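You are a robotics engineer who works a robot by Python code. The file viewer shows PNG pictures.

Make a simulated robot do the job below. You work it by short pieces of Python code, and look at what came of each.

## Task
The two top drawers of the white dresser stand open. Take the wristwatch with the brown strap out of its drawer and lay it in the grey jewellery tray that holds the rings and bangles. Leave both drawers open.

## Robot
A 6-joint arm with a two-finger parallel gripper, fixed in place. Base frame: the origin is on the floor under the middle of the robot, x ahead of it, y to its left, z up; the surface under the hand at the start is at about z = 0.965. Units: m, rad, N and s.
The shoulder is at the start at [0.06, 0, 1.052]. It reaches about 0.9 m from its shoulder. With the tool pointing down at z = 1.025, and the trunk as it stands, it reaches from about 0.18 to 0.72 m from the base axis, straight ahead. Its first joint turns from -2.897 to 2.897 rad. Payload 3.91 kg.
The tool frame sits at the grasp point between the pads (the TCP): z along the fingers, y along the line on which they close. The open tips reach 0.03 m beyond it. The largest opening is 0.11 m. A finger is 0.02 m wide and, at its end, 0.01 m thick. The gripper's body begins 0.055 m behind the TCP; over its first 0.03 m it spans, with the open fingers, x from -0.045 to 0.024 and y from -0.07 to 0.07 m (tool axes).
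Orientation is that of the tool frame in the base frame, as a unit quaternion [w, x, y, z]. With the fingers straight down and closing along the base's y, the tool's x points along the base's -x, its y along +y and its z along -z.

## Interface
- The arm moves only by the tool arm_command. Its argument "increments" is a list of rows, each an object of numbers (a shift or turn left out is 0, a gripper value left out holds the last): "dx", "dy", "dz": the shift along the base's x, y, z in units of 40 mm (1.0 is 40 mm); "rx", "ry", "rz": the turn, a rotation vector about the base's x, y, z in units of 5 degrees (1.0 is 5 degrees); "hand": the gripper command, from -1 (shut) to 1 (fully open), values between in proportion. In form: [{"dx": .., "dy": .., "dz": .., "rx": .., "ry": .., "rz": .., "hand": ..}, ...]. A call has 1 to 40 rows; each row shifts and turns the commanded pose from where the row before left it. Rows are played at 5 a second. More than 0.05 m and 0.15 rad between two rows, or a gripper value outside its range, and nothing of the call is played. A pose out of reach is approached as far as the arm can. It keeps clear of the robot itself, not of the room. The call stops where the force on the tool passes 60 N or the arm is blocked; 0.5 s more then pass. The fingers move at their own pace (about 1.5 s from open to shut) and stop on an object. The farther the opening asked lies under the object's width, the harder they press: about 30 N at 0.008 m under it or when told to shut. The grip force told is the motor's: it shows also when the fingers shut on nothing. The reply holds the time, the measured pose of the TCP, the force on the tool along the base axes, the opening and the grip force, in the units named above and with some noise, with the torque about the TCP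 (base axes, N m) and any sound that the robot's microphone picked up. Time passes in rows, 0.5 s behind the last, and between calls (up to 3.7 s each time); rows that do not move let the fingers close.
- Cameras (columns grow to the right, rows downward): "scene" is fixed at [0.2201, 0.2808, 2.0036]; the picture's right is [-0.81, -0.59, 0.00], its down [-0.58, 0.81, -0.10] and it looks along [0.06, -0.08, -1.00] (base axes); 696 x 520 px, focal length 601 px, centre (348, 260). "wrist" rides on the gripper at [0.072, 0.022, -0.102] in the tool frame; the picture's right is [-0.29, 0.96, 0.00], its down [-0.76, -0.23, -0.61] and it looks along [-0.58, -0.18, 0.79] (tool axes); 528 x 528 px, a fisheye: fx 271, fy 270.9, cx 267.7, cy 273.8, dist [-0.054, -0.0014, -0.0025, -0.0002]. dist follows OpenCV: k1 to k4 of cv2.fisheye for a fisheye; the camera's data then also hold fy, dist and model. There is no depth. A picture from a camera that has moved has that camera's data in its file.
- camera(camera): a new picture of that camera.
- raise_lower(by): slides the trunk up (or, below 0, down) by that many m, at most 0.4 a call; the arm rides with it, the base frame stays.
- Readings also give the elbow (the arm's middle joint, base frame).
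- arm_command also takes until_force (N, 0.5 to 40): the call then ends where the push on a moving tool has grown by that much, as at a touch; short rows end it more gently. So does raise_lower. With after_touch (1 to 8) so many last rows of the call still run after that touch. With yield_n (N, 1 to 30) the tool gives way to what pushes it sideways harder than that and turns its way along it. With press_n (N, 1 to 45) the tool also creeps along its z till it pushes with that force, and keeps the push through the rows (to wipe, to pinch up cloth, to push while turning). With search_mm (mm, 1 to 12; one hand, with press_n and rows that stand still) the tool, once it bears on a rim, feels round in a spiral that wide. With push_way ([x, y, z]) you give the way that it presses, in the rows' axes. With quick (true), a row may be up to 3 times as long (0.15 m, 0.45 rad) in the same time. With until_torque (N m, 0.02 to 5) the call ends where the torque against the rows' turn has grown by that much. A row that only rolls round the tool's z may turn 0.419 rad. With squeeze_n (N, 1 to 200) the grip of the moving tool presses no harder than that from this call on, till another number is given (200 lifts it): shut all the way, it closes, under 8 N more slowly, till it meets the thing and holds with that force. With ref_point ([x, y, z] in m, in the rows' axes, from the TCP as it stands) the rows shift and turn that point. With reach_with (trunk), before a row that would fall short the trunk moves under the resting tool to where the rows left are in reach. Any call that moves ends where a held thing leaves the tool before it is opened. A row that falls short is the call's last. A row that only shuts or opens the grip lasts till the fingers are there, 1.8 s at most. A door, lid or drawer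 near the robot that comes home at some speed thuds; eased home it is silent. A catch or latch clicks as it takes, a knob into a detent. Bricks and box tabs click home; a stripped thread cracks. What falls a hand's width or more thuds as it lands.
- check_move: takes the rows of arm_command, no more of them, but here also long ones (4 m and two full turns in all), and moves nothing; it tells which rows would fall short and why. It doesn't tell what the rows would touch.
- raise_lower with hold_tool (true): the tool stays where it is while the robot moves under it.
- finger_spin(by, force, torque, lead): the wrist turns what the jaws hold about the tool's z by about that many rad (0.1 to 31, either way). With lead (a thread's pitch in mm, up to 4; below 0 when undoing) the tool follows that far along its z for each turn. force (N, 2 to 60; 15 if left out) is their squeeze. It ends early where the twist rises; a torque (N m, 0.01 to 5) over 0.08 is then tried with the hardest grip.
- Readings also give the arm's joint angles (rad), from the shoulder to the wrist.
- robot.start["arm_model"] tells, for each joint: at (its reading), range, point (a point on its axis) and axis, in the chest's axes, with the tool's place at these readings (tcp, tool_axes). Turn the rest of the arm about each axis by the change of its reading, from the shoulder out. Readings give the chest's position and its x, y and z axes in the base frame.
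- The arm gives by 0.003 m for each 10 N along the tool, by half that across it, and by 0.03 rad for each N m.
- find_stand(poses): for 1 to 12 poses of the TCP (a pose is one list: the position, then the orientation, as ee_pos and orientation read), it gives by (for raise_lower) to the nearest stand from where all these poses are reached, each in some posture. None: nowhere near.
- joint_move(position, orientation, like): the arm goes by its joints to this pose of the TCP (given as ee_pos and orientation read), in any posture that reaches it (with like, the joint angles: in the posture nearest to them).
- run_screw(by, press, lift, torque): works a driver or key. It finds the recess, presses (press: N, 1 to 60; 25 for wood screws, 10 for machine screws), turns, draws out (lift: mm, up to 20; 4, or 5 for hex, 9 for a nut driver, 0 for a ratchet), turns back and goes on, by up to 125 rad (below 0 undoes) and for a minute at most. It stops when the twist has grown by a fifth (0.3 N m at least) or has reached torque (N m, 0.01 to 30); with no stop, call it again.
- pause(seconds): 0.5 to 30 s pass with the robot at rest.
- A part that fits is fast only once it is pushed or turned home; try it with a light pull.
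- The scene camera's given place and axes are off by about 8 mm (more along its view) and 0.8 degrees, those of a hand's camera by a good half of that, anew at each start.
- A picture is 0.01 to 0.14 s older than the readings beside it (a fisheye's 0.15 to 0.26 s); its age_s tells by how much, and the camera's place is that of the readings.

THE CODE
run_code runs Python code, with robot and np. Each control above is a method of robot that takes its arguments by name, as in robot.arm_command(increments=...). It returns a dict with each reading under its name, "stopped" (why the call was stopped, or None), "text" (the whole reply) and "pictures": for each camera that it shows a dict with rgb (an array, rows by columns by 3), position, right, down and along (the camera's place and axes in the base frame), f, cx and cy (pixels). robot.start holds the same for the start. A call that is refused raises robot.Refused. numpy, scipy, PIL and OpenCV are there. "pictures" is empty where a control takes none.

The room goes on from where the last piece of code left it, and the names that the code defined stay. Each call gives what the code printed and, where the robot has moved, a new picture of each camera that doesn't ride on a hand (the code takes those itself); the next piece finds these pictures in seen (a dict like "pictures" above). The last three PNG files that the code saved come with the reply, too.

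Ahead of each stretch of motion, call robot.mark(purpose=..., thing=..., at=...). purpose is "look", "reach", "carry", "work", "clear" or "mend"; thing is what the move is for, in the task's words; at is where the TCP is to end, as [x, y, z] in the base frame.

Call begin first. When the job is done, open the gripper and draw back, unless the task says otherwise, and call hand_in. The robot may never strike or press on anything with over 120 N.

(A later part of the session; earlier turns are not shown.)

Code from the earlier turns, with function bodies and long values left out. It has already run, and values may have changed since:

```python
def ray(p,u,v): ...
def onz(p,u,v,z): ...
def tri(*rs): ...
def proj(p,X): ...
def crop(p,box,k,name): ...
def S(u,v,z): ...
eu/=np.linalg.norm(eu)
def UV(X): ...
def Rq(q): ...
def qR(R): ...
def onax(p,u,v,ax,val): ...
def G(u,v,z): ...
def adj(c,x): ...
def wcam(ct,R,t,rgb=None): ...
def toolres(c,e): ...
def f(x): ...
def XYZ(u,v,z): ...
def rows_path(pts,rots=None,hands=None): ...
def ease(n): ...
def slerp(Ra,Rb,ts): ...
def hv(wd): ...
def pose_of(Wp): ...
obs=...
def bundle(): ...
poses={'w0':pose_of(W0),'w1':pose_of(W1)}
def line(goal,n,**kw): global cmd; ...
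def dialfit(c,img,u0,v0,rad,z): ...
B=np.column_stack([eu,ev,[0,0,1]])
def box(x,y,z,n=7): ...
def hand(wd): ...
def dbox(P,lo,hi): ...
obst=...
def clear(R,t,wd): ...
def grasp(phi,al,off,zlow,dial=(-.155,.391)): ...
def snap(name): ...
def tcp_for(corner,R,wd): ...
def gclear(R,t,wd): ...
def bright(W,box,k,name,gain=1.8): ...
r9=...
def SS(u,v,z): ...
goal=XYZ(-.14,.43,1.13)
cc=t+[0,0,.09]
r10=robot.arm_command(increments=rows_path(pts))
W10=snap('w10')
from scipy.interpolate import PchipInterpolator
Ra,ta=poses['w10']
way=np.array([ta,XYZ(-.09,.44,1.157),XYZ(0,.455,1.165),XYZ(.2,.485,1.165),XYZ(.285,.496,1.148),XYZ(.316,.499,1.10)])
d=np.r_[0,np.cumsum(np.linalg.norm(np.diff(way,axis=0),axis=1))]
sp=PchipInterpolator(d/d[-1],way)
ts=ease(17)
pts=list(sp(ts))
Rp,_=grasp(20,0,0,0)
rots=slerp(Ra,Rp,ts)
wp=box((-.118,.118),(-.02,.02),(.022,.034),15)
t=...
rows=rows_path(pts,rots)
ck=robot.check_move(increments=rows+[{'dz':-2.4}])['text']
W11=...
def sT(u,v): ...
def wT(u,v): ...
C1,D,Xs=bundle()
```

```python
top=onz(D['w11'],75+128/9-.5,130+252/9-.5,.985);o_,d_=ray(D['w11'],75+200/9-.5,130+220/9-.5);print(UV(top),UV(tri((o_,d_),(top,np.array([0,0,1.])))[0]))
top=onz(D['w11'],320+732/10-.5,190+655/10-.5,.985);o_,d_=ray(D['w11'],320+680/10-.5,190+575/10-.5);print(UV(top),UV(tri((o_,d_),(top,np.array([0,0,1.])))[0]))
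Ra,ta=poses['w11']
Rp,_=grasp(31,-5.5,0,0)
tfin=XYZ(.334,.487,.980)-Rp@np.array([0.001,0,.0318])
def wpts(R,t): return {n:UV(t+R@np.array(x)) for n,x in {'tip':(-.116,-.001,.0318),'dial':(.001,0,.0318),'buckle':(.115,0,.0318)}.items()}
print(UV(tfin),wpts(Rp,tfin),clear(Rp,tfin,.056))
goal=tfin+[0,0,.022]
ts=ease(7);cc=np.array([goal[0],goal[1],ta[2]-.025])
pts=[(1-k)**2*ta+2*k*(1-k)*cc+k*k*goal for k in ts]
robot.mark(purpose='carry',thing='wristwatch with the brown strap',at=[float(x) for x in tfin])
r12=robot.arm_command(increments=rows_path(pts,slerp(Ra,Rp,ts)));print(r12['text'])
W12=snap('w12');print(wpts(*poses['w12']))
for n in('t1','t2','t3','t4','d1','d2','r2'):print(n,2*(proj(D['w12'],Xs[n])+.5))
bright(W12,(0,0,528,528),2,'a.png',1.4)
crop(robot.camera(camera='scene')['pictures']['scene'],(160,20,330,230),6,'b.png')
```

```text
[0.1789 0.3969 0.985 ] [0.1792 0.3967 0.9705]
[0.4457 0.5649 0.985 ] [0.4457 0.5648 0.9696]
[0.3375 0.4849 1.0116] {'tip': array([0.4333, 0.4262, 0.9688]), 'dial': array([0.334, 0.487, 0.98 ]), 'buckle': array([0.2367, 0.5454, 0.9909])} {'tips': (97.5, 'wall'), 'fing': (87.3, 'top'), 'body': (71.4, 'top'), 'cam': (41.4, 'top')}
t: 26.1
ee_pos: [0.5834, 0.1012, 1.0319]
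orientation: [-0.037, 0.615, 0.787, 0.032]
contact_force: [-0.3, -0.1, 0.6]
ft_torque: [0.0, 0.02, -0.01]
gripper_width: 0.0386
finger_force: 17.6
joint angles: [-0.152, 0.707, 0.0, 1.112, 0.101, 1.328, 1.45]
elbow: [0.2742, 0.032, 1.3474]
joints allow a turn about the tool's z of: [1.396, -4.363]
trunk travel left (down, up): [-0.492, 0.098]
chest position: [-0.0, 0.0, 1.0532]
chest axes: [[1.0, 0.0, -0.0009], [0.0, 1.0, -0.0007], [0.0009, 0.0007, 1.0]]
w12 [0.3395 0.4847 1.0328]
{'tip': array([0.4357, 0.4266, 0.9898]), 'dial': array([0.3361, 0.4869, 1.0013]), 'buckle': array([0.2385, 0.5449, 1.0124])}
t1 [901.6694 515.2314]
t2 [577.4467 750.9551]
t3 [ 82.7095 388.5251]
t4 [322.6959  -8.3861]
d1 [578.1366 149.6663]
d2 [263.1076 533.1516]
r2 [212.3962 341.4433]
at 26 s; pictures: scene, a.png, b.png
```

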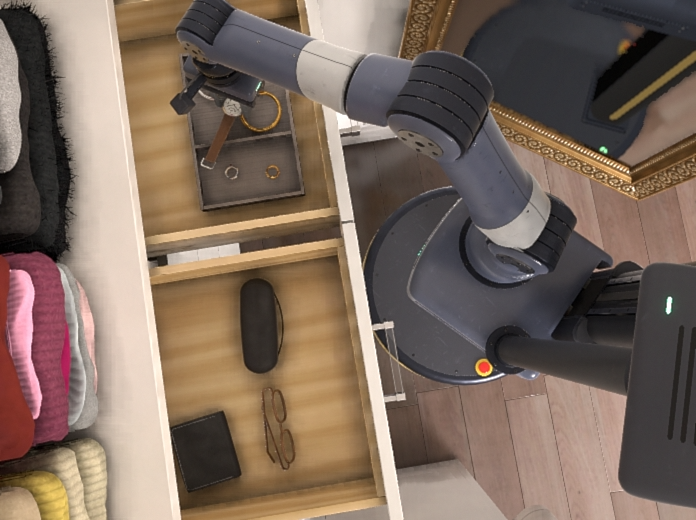

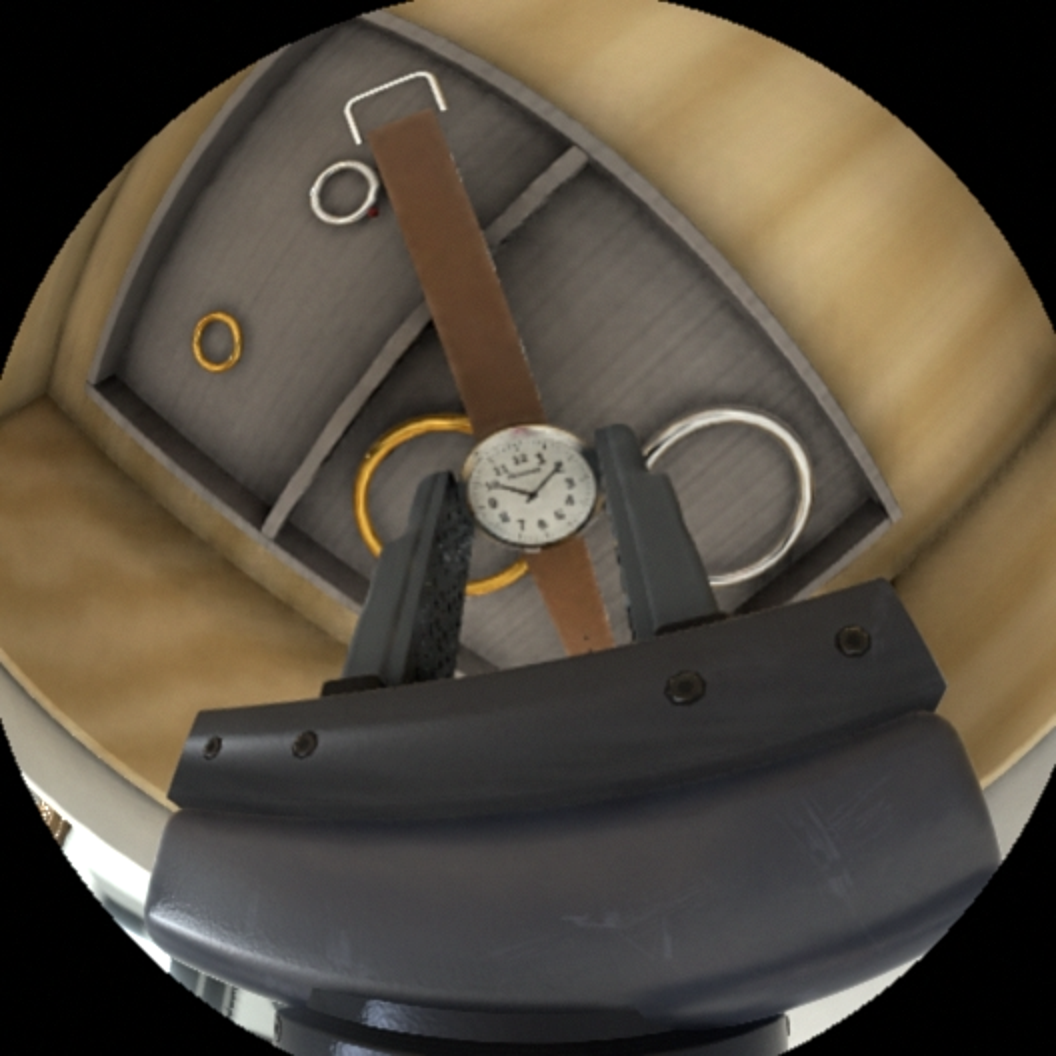

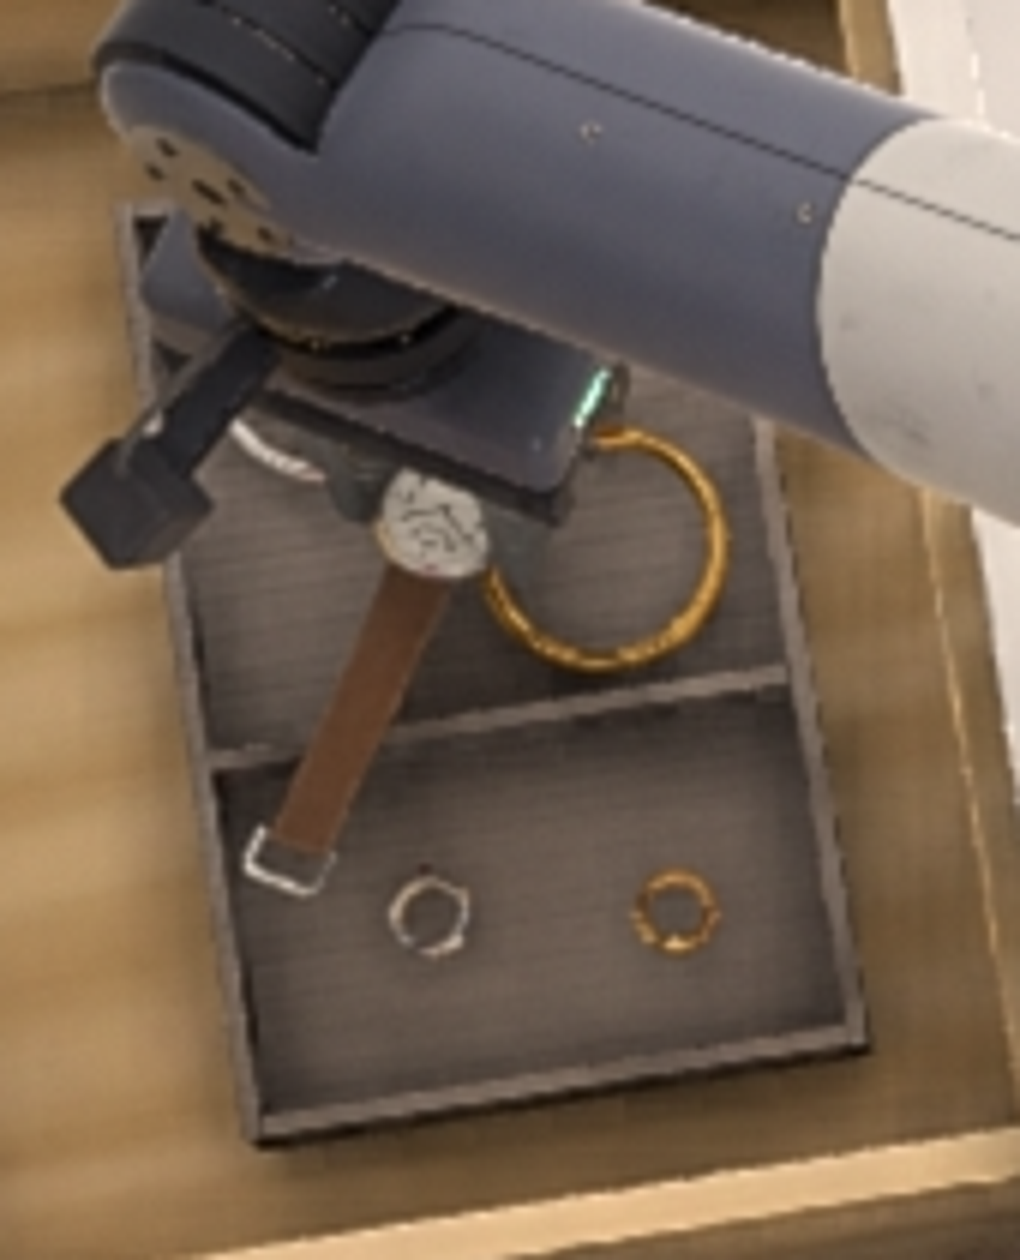

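```python
sh=-eu*.0015
pts=[np.zeros(3)]+[sh*min(1,k/.006)+[0,0,-k] for k in (.003,.007,.011,.014,.016,.0175,.019,.0205,.022,.0235,.025,.0265)]
r13=robot.arm_command(increments=rows_path(pts),until_force=2);print(r13['text'])
W13=snap('w13');print(wpts(*poses['w13']))
bright(W13,(0,0,528,528),2,'a.png',1.4)
crop(robot.camera(camera='scene')['pictures']['scene'],(160,20,330,230),6,'b.png')
```

```text
t: 28.5
ee_pos: [0.5823, 0.1031, 1.0124]
orientation: [-0.037, 0.614, 0.788, 0.032]
contact_force: [0.3, -0.3, -0.3]
ft_torque: [0.0, -0.01, -0.03]
gripper_width: 0.0386
finger_force: 17.1
joint angles: [-0.155, 0.726, 0.0, 1.14, 0.103, 1.281, 1.449]
elbow: [0.2793, 0.0336, 1.3438]
joints allow a turn about the tool's z of: [1.571, -4.363]
trunk travel left (down, up): [-0.492, 0.098]
chest position: [-0.0, 0.0, 1.0532]
chest axes: [[1.0, 0.0, -0.001], [0.0, 1.0, -0.0007], [0.001, 0.0007, 1.0]]
stopped in row 9: the force on the tool changed by as much as was asked; the commanded pose now lies on the row's line, as far along as the tool got
w13 [0.337  0.4863 1.0138]
{'tip': array([0.4332, 0.4282, 0.9709]), 'dial': array([0.3336, 0.4884, 0.9823]), 'buckle': array([0.236 , 0.5463, 0.9933])}
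at 28 s; pictures: scene, a.png, b.png
```

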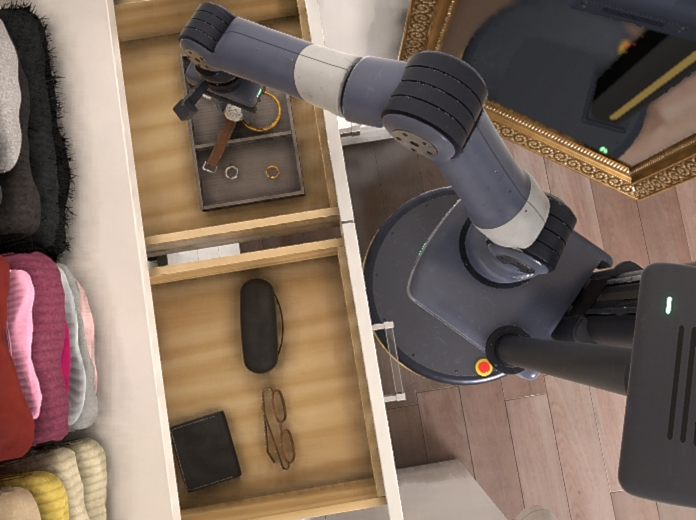

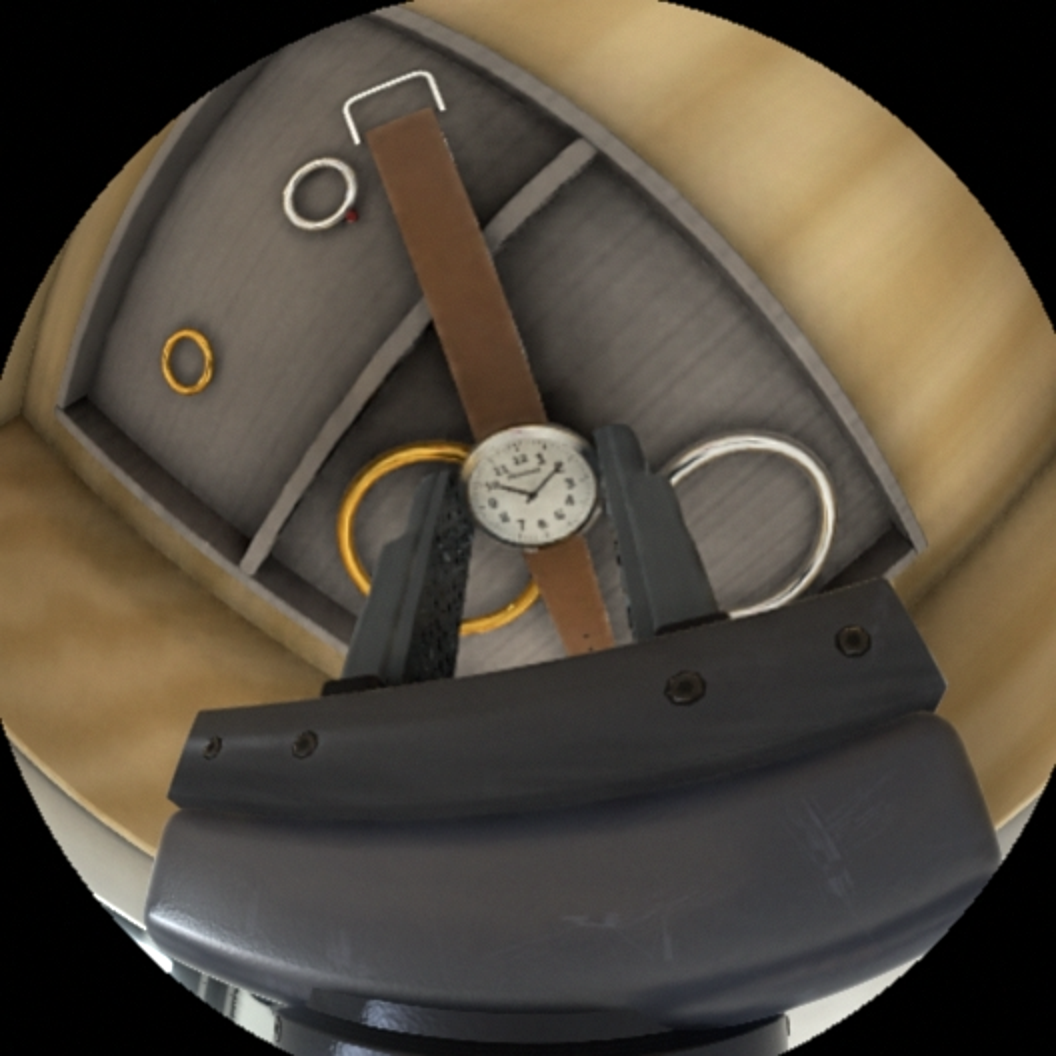

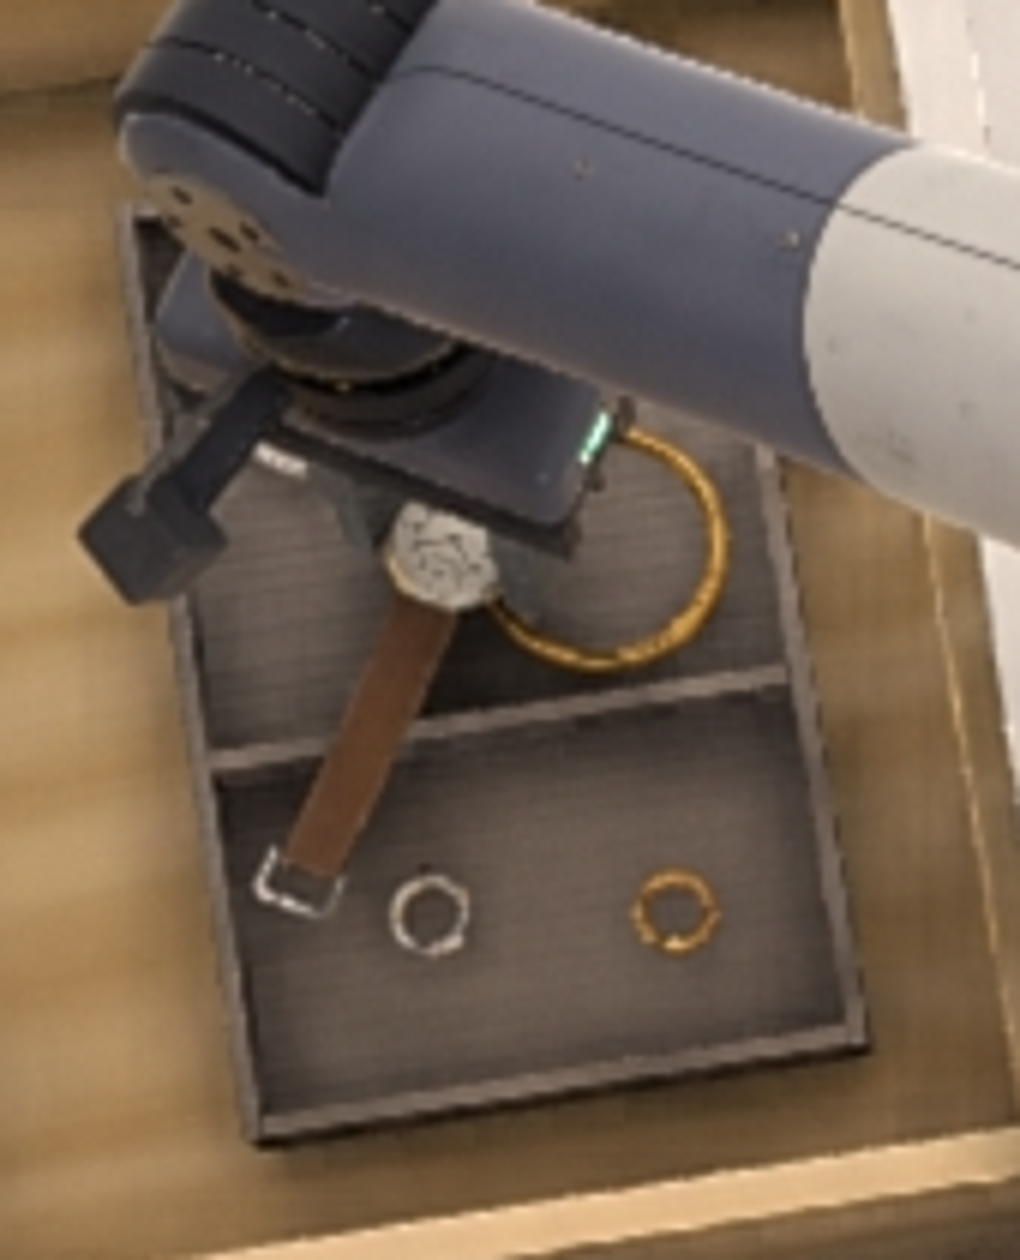

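```python
Ra,ta=poses['w13'];goal=XYZ(.31,.45,1.22)
robot.mark(purpose='clear',thing='wristwatch with the brown strap',at=[float(x) for x in goal])
ts=ease(9);cc=ta+[0,0,.13]
pts=[(1-k)**2*ta+2*k*(1-k)*cc+k*k*goal for k in ts]
rows=[{'hand':hv(.062)}]+rows_path(pts,None,[min(1,hv(.062+.048*k)) for k in ts])
r14=robot.arm_command(increments=rows);print(r14['text'])
W14=snap('w14');bright(W14,(0,0,528,528),2,'a.png',1.2);bright(W14,(160,50,380,270),5,'c.png',1.4)
crop(robot.camera(camera='scene')['pictures']['scene'],(160,20,330,230),6,'b.png')
```

```text
t: 31.2
ee_pos: [0.5374, 0.0971, 1.2187]
orientation: [-0.038, 0.614, 0.788, 0.031]
contact_force: [-1.1, -0.3, 0.8]
ft_torque: [0.0, -0.01, -0.02]
gripper_width: 0.1085
finger_force: 0.1
joint angles: [-0.157, 0.51, 0.0, 0.857, 0.099, 1.78, 1.501]
elbow: [0.2108, 0.0233, 1.3856]
joints allow a turn about the tool's z of: [1.396, -4.363]
trunk travel left (down, up): [-0.492, 0.098]
chest position: [-0.0002, 0.0, 1.0532]
chest axes: [[1.0, 0.0, -0.0008], [0.0, 1.0, -0.0006], [0.0008, 0.0006, 1.0]]
w14 [0.3093 0.4498 1.2195]
at 31 s; pictures: scene, a.png, c.png, b.png
```

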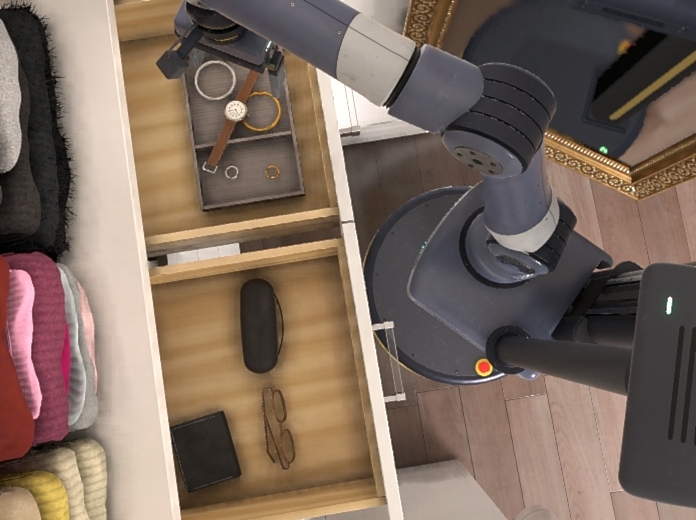

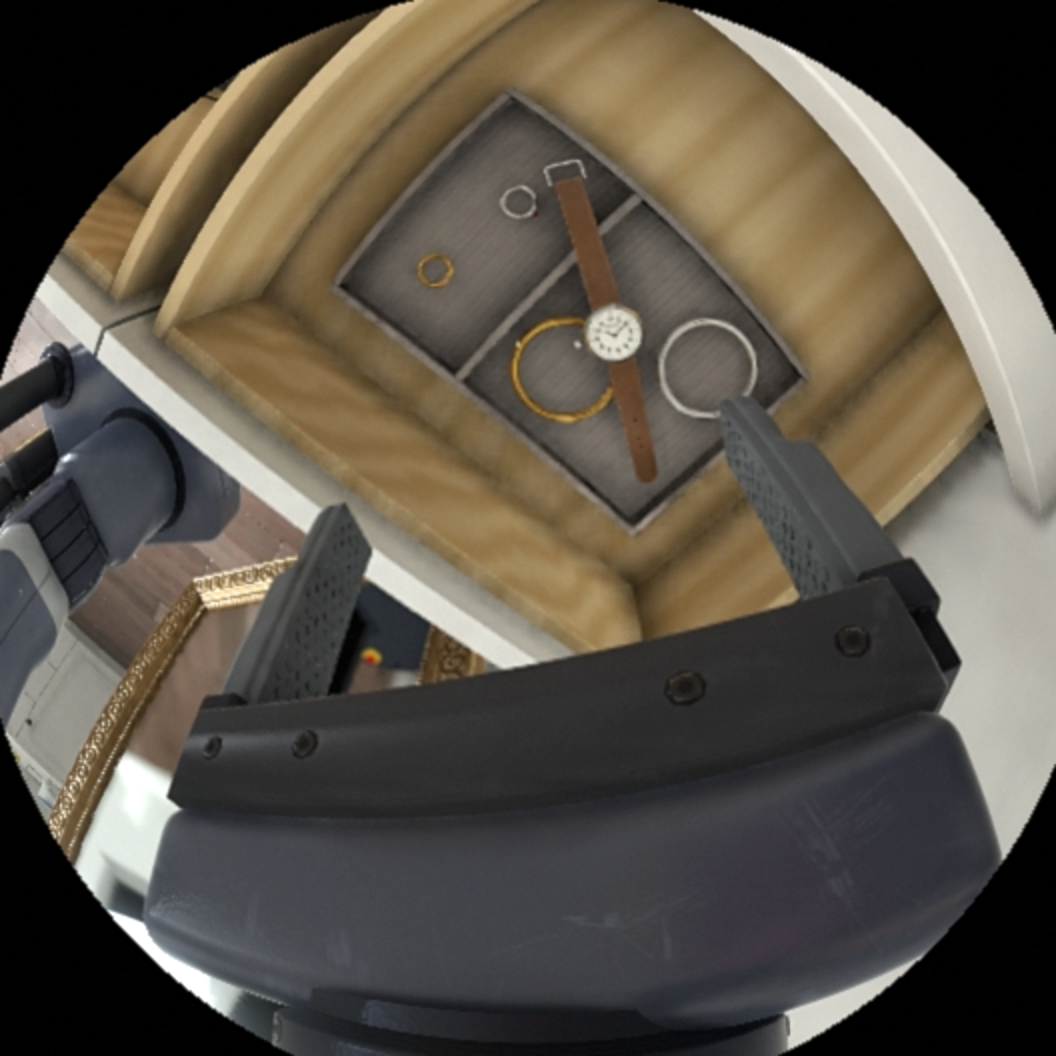

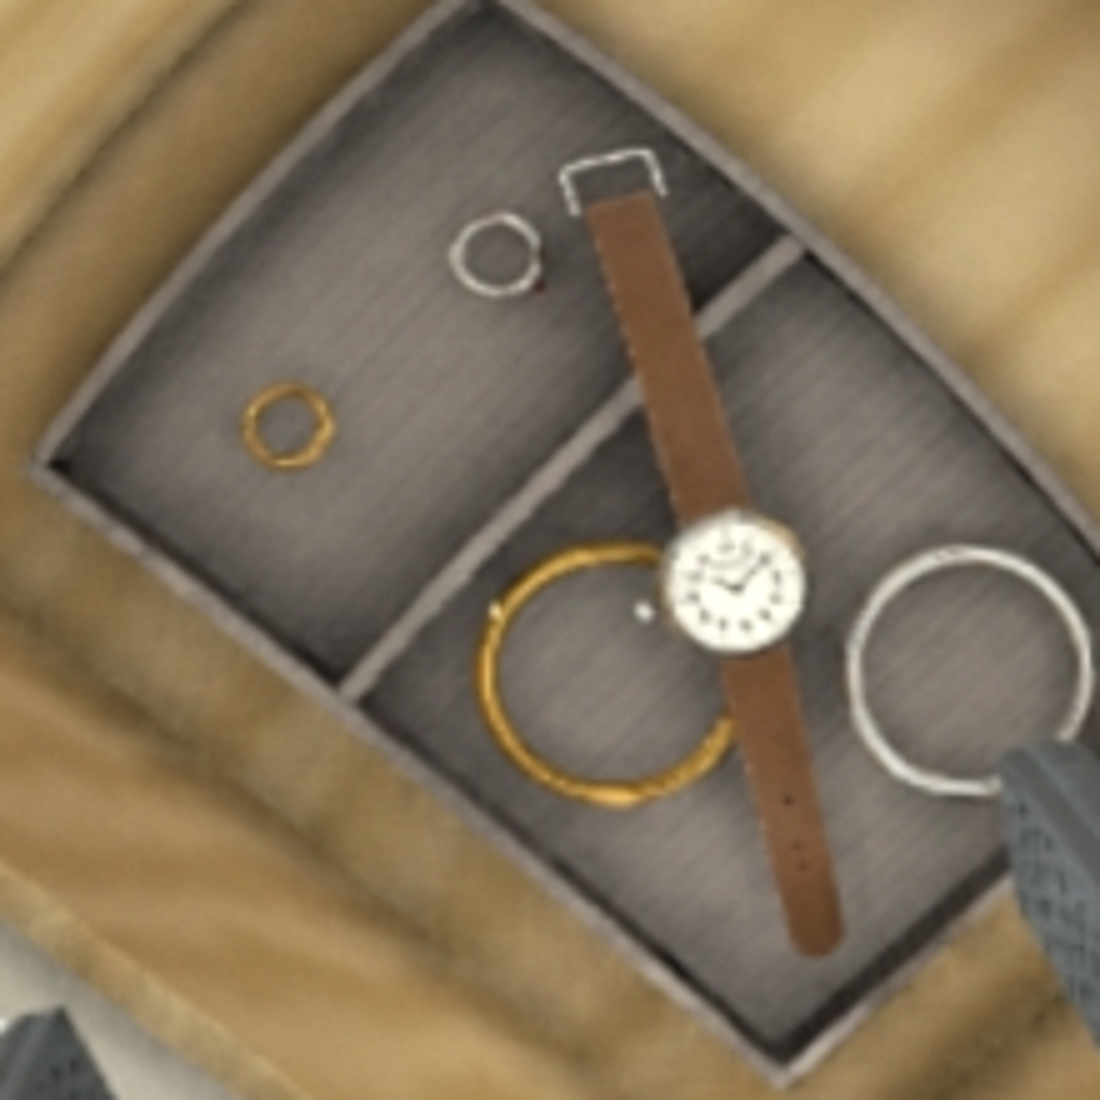

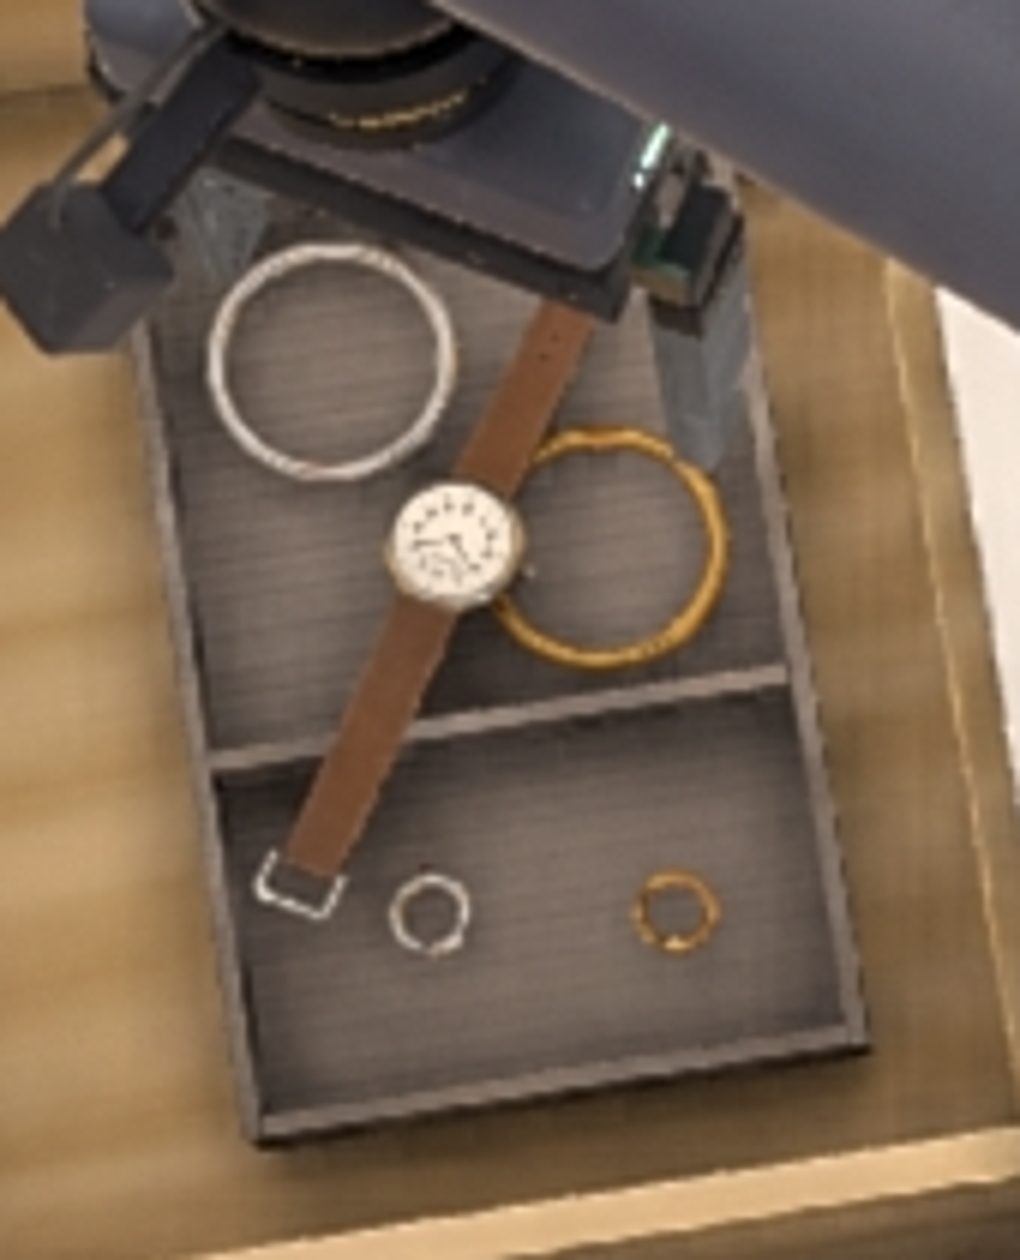

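Request:
hand_in()

```text
Handed in.
```

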